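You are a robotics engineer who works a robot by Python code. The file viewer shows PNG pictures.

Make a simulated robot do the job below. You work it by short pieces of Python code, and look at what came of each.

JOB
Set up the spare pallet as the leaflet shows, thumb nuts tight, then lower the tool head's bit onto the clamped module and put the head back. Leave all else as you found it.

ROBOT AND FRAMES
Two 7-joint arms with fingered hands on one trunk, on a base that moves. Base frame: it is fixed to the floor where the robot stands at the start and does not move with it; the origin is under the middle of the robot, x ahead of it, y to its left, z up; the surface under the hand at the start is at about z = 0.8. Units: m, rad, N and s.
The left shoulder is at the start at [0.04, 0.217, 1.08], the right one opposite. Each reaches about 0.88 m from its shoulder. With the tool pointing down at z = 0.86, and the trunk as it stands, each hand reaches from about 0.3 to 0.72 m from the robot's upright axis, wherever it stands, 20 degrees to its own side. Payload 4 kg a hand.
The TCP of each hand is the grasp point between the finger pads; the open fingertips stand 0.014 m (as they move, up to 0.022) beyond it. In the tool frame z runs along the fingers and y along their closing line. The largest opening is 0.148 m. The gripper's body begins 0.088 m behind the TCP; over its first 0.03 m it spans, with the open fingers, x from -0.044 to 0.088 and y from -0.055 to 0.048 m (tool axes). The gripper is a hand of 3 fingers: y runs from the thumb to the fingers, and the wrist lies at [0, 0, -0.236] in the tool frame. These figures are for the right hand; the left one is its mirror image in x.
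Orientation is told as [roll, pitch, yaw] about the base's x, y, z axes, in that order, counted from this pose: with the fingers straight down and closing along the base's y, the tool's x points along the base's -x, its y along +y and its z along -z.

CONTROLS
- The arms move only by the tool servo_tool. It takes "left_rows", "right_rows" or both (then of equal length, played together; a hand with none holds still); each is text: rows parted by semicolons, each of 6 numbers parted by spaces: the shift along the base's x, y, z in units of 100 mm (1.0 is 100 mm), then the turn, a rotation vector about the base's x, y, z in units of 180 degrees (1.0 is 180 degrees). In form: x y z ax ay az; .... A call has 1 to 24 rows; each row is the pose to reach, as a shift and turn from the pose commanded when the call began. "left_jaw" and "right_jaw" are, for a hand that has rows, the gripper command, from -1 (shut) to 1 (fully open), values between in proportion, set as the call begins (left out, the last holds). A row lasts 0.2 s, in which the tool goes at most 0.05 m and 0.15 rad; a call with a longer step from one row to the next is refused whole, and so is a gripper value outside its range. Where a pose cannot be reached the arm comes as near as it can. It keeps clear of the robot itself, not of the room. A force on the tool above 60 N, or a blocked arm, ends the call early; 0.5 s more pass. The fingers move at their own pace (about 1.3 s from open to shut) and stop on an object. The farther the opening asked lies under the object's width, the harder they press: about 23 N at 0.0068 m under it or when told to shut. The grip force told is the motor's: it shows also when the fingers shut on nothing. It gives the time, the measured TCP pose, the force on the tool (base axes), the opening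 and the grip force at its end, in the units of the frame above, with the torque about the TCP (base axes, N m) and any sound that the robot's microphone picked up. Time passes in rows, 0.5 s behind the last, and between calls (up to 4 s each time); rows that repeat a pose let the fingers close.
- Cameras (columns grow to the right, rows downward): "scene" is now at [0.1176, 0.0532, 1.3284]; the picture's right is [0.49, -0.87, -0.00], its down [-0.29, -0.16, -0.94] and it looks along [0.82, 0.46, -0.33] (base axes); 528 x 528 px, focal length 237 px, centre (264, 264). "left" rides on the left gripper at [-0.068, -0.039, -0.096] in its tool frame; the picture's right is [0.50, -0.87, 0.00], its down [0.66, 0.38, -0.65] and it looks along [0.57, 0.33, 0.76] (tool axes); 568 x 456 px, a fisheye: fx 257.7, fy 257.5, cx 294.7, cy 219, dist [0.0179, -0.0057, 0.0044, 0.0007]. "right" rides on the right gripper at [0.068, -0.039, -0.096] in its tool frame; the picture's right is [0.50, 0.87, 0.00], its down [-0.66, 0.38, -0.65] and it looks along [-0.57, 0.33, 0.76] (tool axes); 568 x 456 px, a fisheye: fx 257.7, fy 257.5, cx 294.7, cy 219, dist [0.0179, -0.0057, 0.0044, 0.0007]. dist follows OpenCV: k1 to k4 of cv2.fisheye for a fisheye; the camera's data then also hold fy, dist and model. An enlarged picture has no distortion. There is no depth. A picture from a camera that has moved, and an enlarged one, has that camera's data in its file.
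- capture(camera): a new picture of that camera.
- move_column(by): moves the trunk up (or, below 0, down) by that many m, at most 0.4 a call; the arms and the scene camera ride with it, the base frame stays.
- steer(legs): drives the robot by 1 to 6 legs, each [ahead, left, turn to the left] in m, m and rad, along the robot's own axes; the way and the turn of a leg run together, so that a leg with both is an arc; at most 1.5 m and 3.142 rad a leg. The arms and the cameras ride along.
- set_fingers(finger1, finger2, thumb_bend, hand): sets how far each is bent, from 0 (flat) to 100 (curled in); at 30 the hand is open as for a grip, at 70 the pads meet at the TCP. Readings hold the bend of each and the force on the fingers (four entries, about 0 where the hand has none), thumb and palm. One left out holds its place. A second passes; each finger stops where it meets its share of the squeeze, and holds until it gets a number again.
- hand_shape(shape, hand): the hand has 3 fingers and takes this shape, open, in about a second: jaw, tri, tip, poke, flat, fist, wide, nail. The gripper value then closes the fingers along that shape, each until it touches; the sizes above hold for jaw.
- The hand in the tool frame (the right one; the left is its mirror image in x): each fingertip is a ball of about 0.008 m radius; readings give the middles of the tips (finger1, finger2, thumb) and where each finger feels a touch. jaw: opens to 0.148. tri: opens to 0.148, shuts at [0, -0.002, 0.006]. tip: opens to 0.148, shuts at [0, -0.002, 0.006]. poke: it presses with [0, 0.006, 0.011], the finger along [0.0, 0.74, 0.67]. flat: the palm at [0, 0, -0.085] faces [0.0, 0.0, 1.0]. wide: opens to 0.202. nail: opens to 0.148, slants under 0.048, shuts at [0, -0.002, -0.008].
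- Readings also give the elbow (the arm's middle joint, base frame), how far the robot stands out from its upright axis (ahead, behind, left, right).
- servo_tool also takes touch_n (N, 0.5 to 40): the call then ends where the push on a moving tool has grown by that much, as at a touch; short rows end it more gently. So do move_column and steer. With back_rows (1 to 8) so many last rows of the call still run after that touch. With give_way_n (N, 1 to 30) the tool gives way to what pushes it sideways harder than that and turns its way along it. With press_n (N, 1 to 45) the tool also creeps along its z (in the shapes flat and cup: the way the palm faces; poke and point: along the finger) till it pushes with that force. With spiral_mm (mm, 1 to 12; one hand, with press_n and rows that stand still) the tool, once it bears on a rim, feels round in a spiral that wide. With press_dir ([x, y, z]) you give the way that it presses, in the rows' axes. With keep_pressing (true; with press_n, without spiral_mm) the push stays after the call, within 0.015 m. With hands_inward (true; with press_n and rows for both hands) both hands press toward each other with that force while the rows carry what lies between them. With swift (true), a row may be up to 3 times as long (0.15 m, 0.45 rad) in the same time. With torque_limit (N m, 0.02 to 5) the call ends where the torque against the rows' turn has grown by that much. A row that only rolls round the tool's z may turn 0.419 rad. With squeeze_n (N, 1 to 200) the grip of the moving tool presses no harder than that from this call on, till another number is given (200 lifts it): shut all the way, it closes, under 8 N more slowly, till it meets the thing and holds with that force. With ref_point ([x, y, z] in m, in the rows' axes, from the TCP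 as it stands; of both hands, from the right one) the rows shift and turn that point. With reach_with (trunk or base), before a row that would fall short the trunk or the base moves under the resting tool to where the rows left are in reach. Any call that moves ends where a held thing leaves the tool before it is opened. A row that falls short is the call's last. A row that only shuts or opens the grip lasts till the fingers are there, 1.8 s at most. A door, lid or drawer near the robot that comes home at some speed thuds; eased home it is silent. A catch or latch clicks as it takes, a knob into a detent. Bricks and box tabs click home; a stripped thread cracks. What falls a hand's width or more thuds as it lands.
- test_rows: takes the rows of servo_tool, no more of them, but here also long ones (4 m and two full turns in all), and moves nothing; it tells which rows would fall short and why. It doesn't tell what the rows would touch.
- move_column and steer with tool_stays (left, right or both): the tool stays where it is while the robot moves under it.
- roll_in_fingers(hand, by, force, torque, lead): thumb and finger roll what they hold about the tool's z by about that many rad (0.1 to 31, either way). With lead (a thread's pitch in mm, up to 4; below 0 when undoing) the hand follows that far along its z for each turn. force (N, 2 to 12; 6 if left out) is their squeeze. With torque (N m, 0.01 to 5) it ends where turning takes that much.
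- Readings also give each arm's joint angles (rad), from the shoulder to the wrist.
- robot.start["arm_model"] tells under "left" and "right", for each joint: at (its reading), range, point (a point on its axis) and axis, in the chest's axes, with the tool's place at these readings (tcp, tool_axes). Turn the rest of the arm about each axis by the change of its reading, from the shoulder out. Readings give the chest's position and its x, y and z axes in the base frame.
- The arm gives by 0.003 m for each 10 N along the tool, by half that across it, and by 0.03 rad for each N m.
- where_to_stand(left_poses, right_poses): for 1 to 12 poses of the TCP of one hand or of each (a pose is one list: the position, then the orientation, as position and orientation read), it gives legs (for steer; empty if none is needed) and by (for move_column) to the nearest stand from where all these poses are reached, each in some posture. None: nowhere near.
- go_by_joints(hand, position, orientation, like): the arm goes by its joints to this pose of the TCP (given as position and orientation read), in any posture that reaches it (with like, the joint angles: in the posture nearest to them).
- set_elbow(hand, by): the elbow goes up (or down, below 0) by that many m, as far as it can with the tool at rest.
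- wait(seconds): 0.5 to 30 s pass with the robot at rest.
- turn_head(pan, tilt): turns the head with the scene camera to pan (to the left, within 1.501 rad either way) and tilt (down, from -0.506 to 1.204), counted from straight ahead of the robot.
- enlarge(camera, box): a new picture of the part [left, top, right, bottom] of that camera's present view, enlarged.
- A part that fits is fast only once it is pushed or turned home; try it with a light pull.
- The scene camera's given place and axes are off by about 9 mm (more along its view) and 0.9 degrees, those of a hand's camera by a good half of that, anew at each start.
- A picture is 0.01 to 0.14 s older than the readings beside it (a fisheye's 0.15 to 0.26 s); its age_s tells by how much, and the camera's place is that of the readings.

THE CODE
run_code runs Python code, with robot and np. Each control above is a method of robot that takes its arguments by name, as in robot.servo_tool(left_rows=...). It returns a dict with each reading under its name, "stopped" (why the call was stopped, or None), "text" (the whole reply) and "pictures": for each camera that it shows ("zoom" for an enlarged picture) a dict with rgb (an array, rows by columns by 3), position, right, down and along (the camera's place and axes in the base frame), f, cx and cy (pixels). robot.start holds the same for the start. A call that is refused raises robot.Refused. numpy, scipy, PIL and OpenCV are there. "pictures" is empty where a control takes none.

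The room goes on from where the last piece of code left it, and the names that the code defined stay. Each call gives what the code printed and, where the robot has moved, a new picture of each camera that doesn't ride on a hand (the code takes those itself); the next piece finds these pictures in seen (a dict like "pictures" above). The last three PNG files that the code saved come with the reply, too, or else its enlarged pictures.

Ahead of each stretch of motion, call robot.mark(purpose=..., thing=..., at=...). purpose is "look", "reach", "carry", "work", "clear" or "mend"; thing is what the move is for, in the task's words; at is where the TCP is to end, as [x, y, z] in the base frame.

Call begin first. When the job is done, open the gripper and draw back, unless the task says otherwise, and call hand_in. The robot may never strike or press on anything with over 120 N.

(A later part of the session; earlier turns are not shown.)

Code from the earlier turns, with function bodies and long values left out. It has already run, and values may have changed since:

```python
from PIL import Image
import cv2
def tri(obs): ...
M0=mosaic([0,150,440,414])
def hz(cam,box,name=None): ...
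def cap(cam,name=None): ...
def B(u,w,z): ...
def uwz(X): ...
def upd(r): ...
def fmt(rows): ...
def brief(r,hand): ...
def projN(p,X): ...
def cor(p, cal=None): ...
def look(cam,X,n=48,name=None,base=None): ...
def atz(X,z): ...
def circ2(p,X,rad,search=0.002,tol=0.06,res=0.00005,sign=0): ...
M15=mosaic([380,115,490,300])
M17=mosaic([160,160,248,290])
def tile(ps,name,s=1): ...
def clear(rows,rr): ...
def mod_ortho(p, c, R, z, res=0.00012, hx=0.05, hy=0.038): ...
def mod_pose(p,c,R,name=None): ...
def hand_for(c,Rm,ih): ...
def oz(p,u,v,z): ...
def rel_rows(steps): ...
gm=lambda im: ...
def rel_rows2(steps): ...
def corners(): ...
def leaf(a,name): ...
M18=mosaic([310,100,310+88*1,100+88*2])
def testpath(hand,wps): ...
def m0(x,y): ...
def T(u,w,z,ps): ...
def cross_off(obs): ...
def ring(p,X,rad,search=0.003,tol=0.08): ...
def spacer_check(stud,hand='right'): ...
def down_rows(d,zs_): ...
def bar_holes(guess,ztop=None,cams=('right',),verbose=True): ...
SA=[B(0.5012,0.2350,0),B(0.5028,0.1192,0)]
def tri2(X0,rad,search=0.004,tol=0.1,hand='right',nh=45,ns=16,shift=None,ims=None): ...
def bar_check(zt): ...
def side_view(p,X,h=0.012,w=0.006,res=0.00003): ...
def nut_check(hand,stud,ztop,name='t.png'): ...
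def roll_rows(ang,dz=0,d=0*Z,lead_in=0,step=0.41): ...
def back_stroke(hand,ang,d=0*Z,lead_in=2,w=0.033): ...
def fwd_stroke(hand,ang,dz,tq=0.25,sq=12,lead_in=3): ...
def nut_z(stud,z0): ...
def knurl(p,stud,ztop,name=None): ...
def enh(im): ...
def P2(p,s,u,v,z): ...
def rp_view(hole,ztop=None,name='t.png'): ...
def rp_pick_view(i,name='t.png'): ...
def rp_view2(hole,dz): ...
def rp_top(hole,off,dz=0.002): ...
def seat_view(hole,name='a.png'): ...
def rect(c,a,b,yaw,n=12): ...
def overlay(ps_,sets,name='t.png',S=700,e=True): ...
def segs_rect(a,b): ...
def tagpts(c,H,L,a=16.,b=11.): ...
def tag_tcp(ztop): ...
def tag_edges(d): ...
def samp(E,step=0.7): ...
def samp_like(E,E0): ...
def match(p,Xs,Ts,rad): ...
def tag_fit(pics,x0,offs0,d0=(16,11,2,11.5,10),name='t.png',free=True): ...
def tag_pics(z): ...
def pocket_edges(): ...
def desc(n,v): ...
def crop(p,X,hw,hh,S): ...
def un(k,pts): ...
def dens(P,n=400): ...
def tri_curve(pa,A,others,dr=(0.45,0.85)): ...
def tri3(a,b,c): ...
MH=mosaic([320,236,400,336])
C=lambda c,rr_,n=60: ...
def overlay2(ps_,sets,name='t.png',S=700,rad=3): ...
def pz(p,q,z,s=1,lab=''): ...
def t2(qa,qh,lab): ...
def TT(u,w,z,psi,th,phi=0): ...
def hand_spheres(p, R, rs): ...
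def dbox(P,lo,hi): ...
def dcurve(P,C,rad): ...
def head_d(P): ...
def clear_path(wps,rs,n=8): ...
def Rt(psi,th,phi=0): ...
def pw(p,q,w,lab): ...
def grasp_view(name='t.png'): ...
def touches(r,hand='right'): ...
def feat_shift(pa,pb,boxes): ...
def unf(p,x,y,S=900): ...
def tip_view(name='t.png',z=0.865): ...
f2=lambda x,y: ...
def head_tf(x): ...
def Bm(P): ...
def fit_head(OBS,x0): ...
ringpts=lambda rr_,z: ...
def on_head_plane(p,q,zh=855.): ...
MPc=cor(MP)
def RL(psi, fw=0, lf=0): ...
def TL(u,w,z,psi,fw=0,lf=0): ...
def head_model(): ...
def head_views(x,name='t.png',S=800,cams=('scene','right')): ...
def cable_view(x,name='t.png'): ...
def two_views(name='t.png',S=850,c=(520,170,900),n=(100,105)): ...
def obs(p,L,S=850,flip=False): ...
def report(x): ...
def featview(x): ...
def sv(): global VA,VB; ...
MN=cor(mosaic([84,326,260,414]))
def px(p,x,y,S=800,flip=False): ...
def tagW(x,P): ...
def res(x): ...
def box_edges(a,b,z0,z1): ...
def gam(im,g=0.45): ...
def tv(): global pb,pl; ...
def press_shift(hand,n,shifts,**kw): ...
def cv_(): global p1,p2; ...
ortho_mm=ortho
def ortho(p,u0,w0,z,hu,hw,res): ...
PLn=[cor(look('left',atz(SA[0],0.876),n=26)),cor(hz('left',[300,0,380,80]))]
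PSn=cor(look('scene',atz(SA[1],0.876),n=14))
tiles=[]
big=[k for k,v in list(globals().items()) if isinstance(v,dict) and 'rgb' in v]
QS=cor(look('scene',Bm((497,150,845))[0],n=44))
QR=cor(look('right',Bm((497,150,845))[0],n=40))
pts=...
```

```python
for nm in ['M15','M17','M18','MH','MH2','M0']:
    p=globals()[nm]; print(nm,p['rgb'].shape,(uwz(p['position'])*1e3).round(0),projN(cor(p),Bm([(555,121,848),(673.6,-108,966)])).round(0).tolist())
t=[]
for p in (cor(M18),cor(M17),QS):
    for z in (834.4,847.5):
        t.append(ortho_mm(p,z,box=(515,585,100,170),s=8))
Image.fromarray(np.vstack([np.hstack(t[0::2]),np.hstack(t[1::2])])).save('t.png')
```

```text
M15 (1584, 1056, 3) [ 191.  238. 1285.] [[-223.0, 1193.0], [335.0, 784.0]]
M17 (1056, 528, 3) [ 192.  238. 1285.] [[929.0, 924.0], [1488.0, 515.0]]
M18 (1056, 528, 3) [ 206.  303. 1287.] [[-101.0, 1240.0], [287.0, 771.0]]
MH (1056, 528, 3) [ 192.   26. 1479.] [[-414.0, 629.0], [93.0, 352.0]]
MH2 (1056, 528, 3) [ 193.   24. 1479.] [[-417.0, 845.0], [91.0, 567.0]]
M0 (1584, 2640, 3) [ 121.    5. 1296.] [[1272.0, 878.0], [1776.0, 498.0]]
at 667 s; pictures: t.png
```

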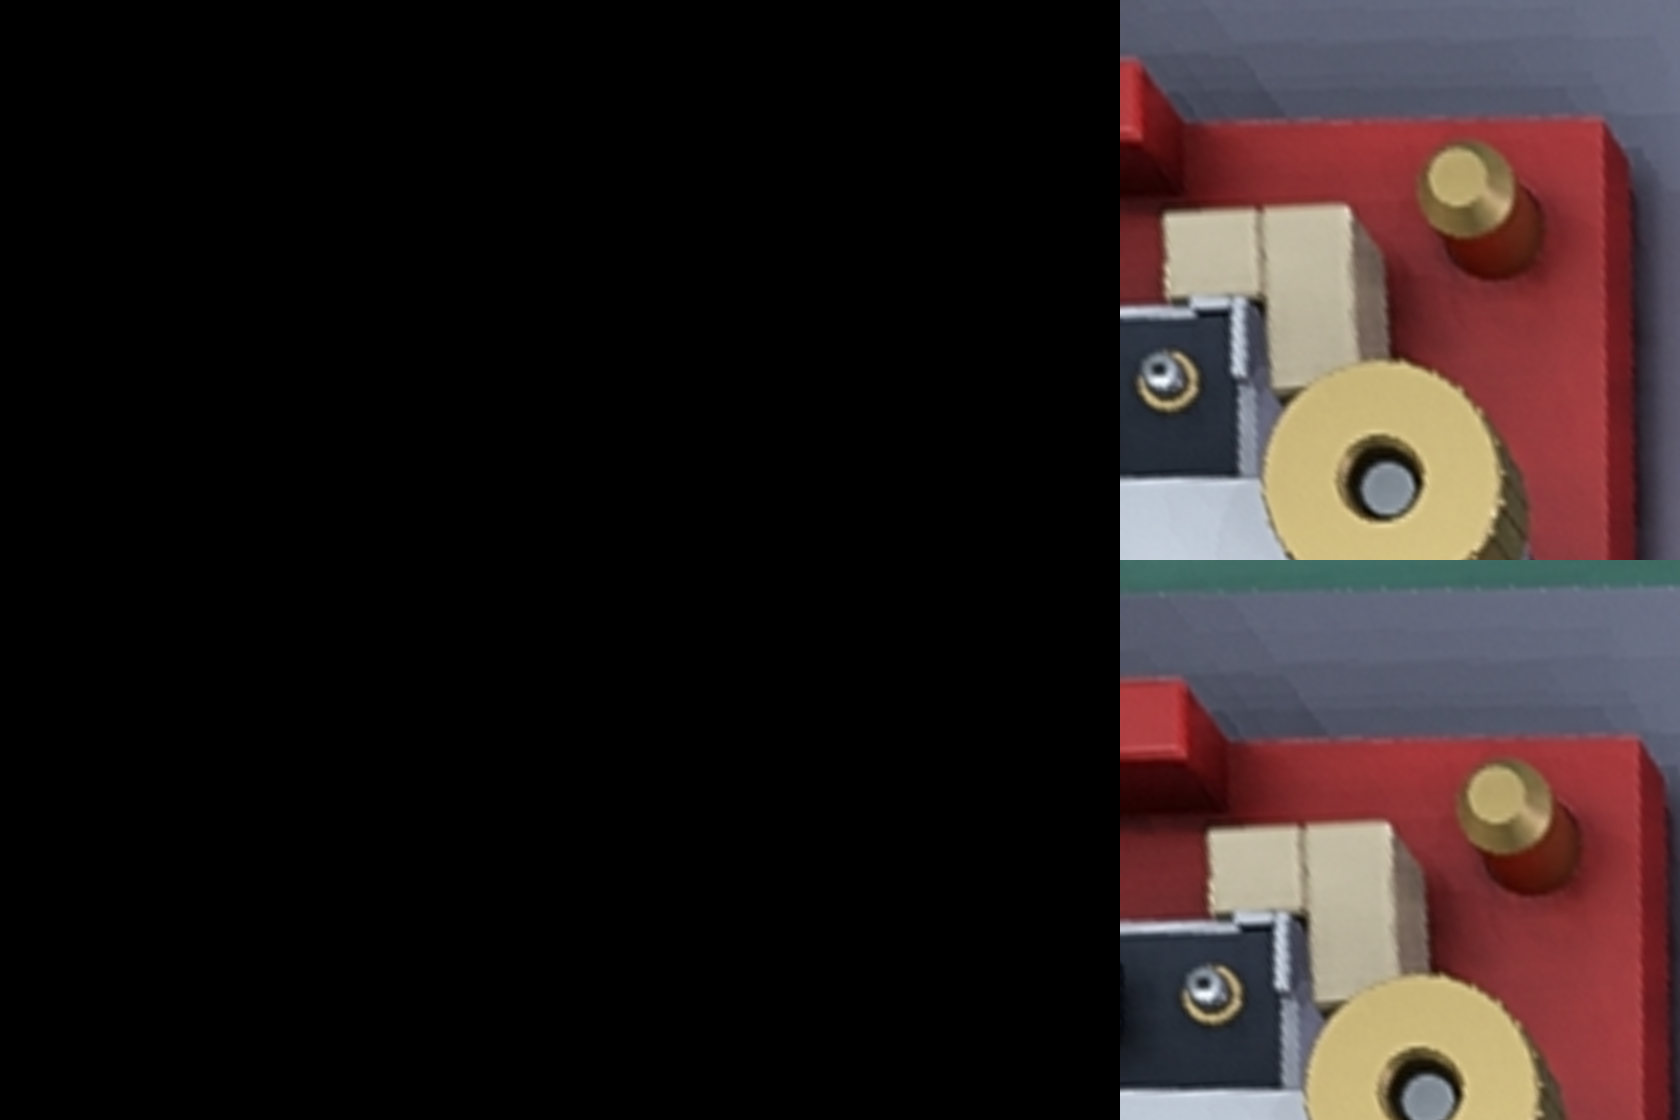

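```python
def pin_h(p,uw):
    a=circ2(p,Bm((*uw,847.5))[0],0.0035,search=0.003,tol=0.08)
    return a
t=[]
for uw in ((555.6,121.6),(444,233)):
    im=ortho_mm(QS,834.4,box=(uw[0]-15,uw[0]+20,uw[1]-15,uw[1]+20),s=14).copy()
    a=pin_h(QS,uw); c=uwz(a['X'])*1e3; print('top at z=847.5',c.round(1))
    an=np.linspace(0,6.283,60)
    for x in an: cv2.circle(im,(int((uw[1]+20-(c[1]+6*np.sin(x)))*14),int((uw[0]+20-(c[0]+6*np.cos(x)))*14)),1,(0,255,255),-1)
    t.append(cv2.resize(im,(450,450)))
def crop(p,X,h):
    q=projN(cor(p),Bm(X))[0]; d=np.linalg.norm(Bm(X)[0]-p['position']); n=h/1e3*p['f']/d
    return cv2.resize(cv2.getRectSubPix(p['rgb'],(int(2*n),int(2*n)),(float(q[0]),float(q[1]))),(450,450),interpolation=cv2.INTER_CUBIC)
now=cor(look('scene',Bm((678,-109,968))[0],n=22))
sw=[crop(M0,(673.6,-112,966),40),crop(M15,(673.6,-112,966),40),crop(MH,(673.6,-112,966),40),crop(now,(678,-113,967),40)]
lf_=cap('left'); print(projN(cor(lf_),Bm((678,-109,968))))
Image.fromarray(np.vstack([np.hstack(t+[np.zeros((450,900,3),np.uint8)]),np.hstack(sw)])).save('t.png')
```

```text
top at z=847.5 [555.8 123.1 847.5]
top at z=847.5 [444.3 233.3 847.5]
[[ 584.0603 -385.564 ]]
at 667 s; pictures: t.png
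```

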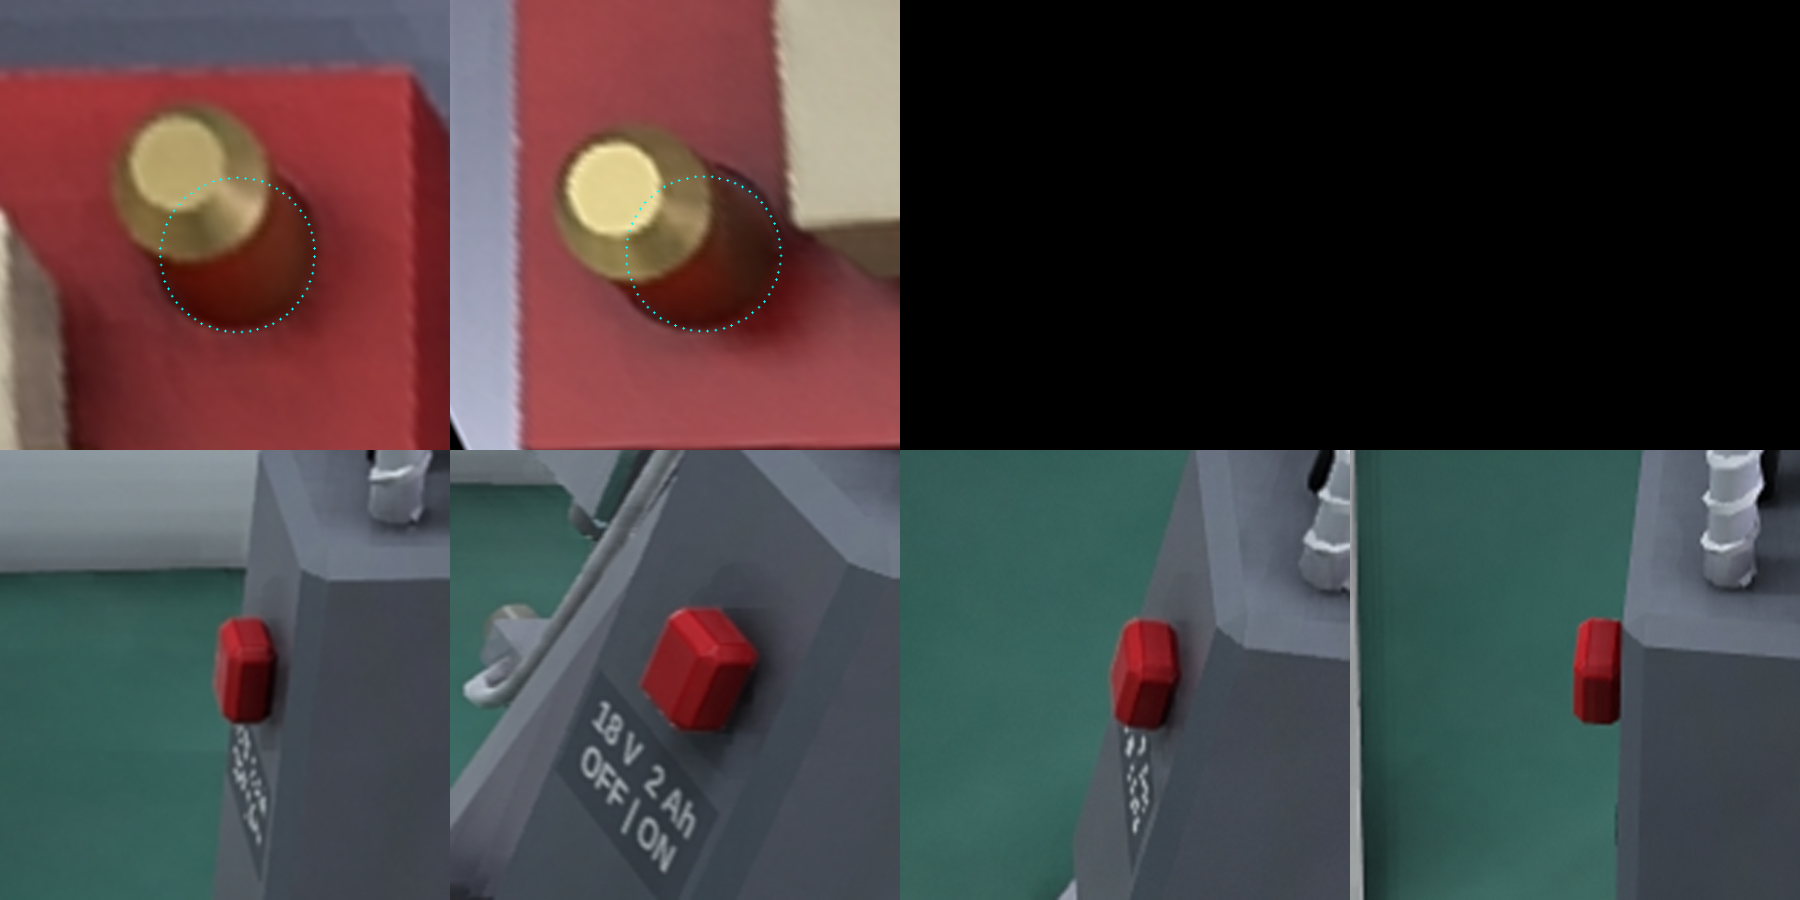

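```python
robot.mark(purpose="clear", thing="spare pallet and tool head", at=[float(v) for v in B(0.420,0.360,1.090)])
dl=B(-0.008,0.160,0.130); dr=B(-0.130,-0.110,-0.020); n=8
s=[(1-np.cos(np.pi*k/n))/2 for k in range(1,n+1)]+[1]
L=[list(dl*10*x)+[0,0,0] for x in s]; Rr_=[list(dr*10*x)+[0,0,0] for x in s]
t=robot.test_rows(left_rows=fmt(L),right_rows=fmt(Rr_))['text'].split('\n')[0]; print(t)
if t.startswith('every'):
    r=upd(robot.servo_tool(left_rows=fmt(L),right_rows=fmt(Rr_),left_jaw=1,right_jaw=1)); brief(r,'left'); brief(r,'right')
    a=cor(look('scene',Bm((495,215,840))[0],n=68)); b=cor(look('scene',Bm((730,-180,1000))[0],n=80))
    Image.fromarray(np.hstack([cv2.resize(a['rgb'],(900,900),interpolation=cv2.INTER_CUBIC),cv2.resize(b['rgb'],(900,900),interpolation=cv2.INTER_CUBIC)])).save('t.png')
```

```text
every row is in reach
t 669.9 stop: None | left uwz [0.4183 0.3604 1.0908] rpy [-0.007, 0.001, -0.221] F [0.8, -0.5, -0.2] M [0.02, 0.01, 0.0] w 0.1476 g 0.1 ff [0.0, 0.0, 0.0, 0.0, 0.0, 0.1]
    ["left joints allow a turn about the tool's z of: [1.222, -4.712]", "right joints allow a turn about the tool's z of: [1.745, -4.014]"]
t 669.9 stop: None | right uwz [ 0.434  -0.3681  1.1453] rpy [0.302, -0.49, 0.625] F [0.1, -0.1, -0.4] M [0.0, -0.01, -0.01] w 0.1462 g 0.1 ff [0.0, 0.0, 0.0, 0.0, 0.1, 0.1]
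    ["left joints allow a turn about the tool's z of: [1.222, -4.712]", "right joints allow a turn about the tool's z of: [1.745, -4.014]"]
at 670 s; pictures: scene, t.png
```

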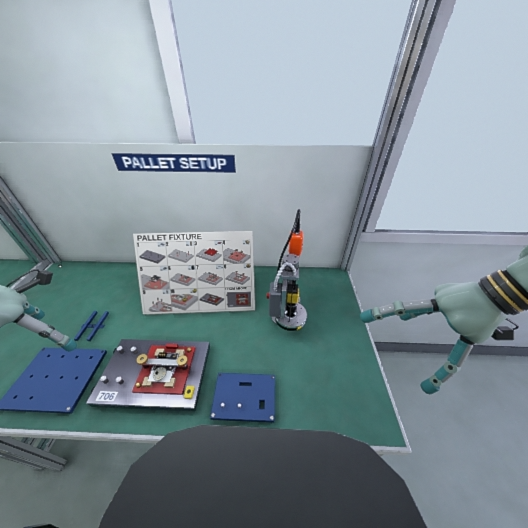

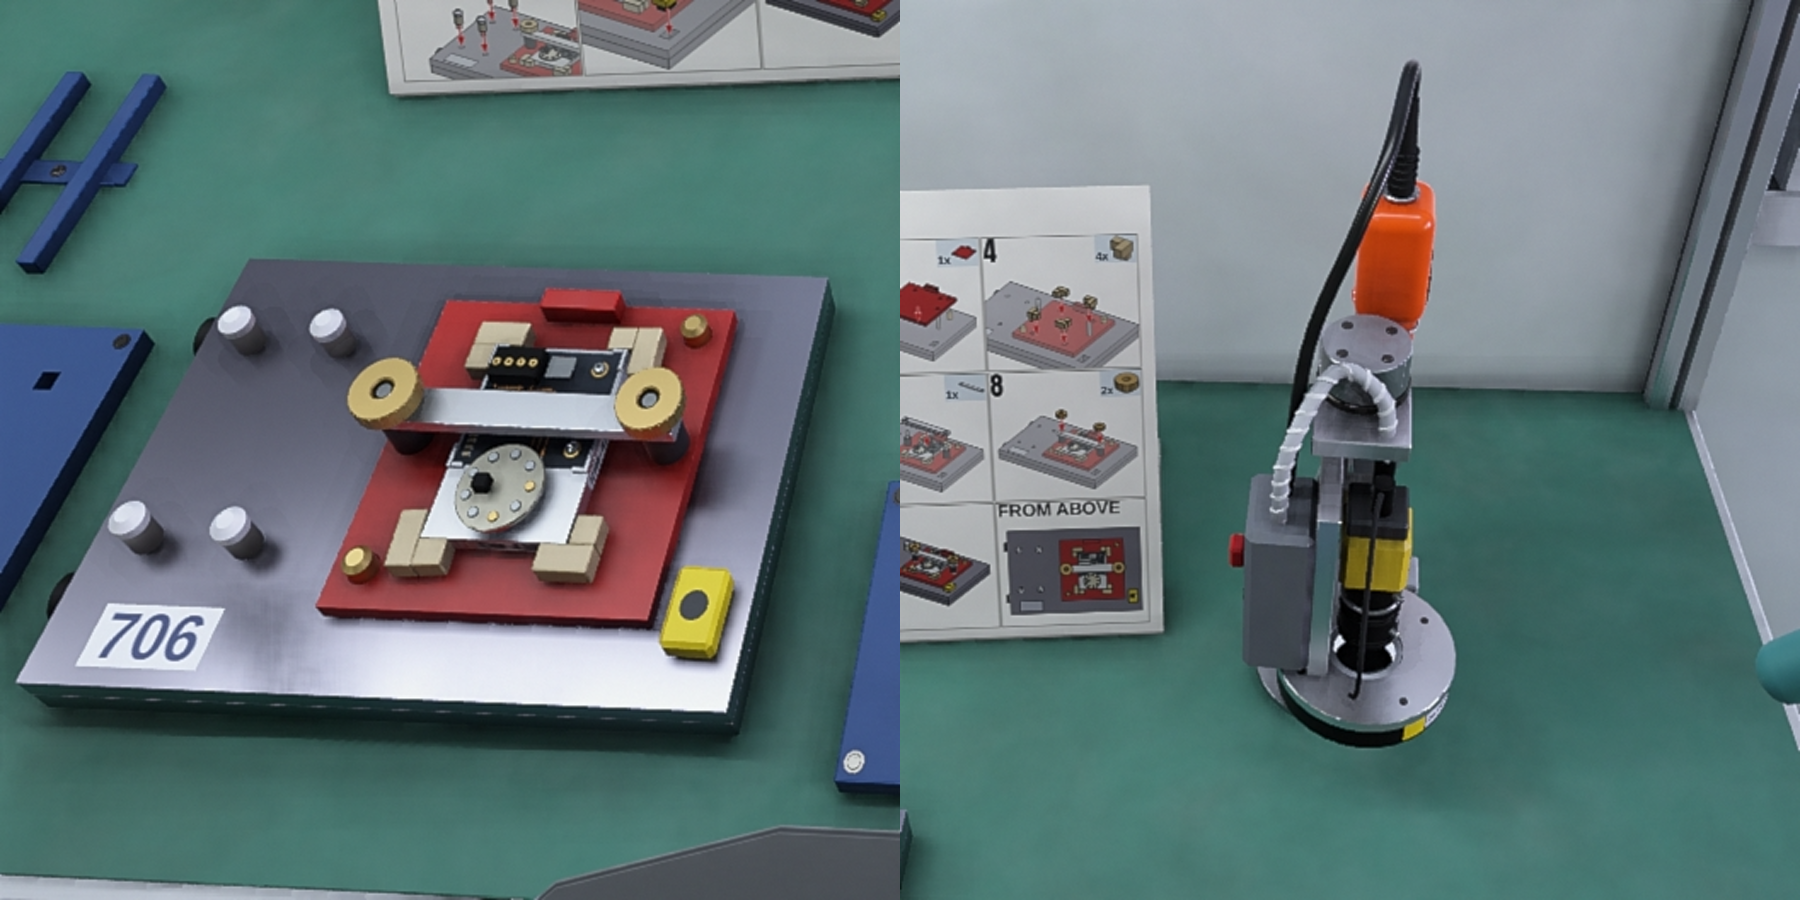

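Request:
hand_in()

```text
Handed in.
```

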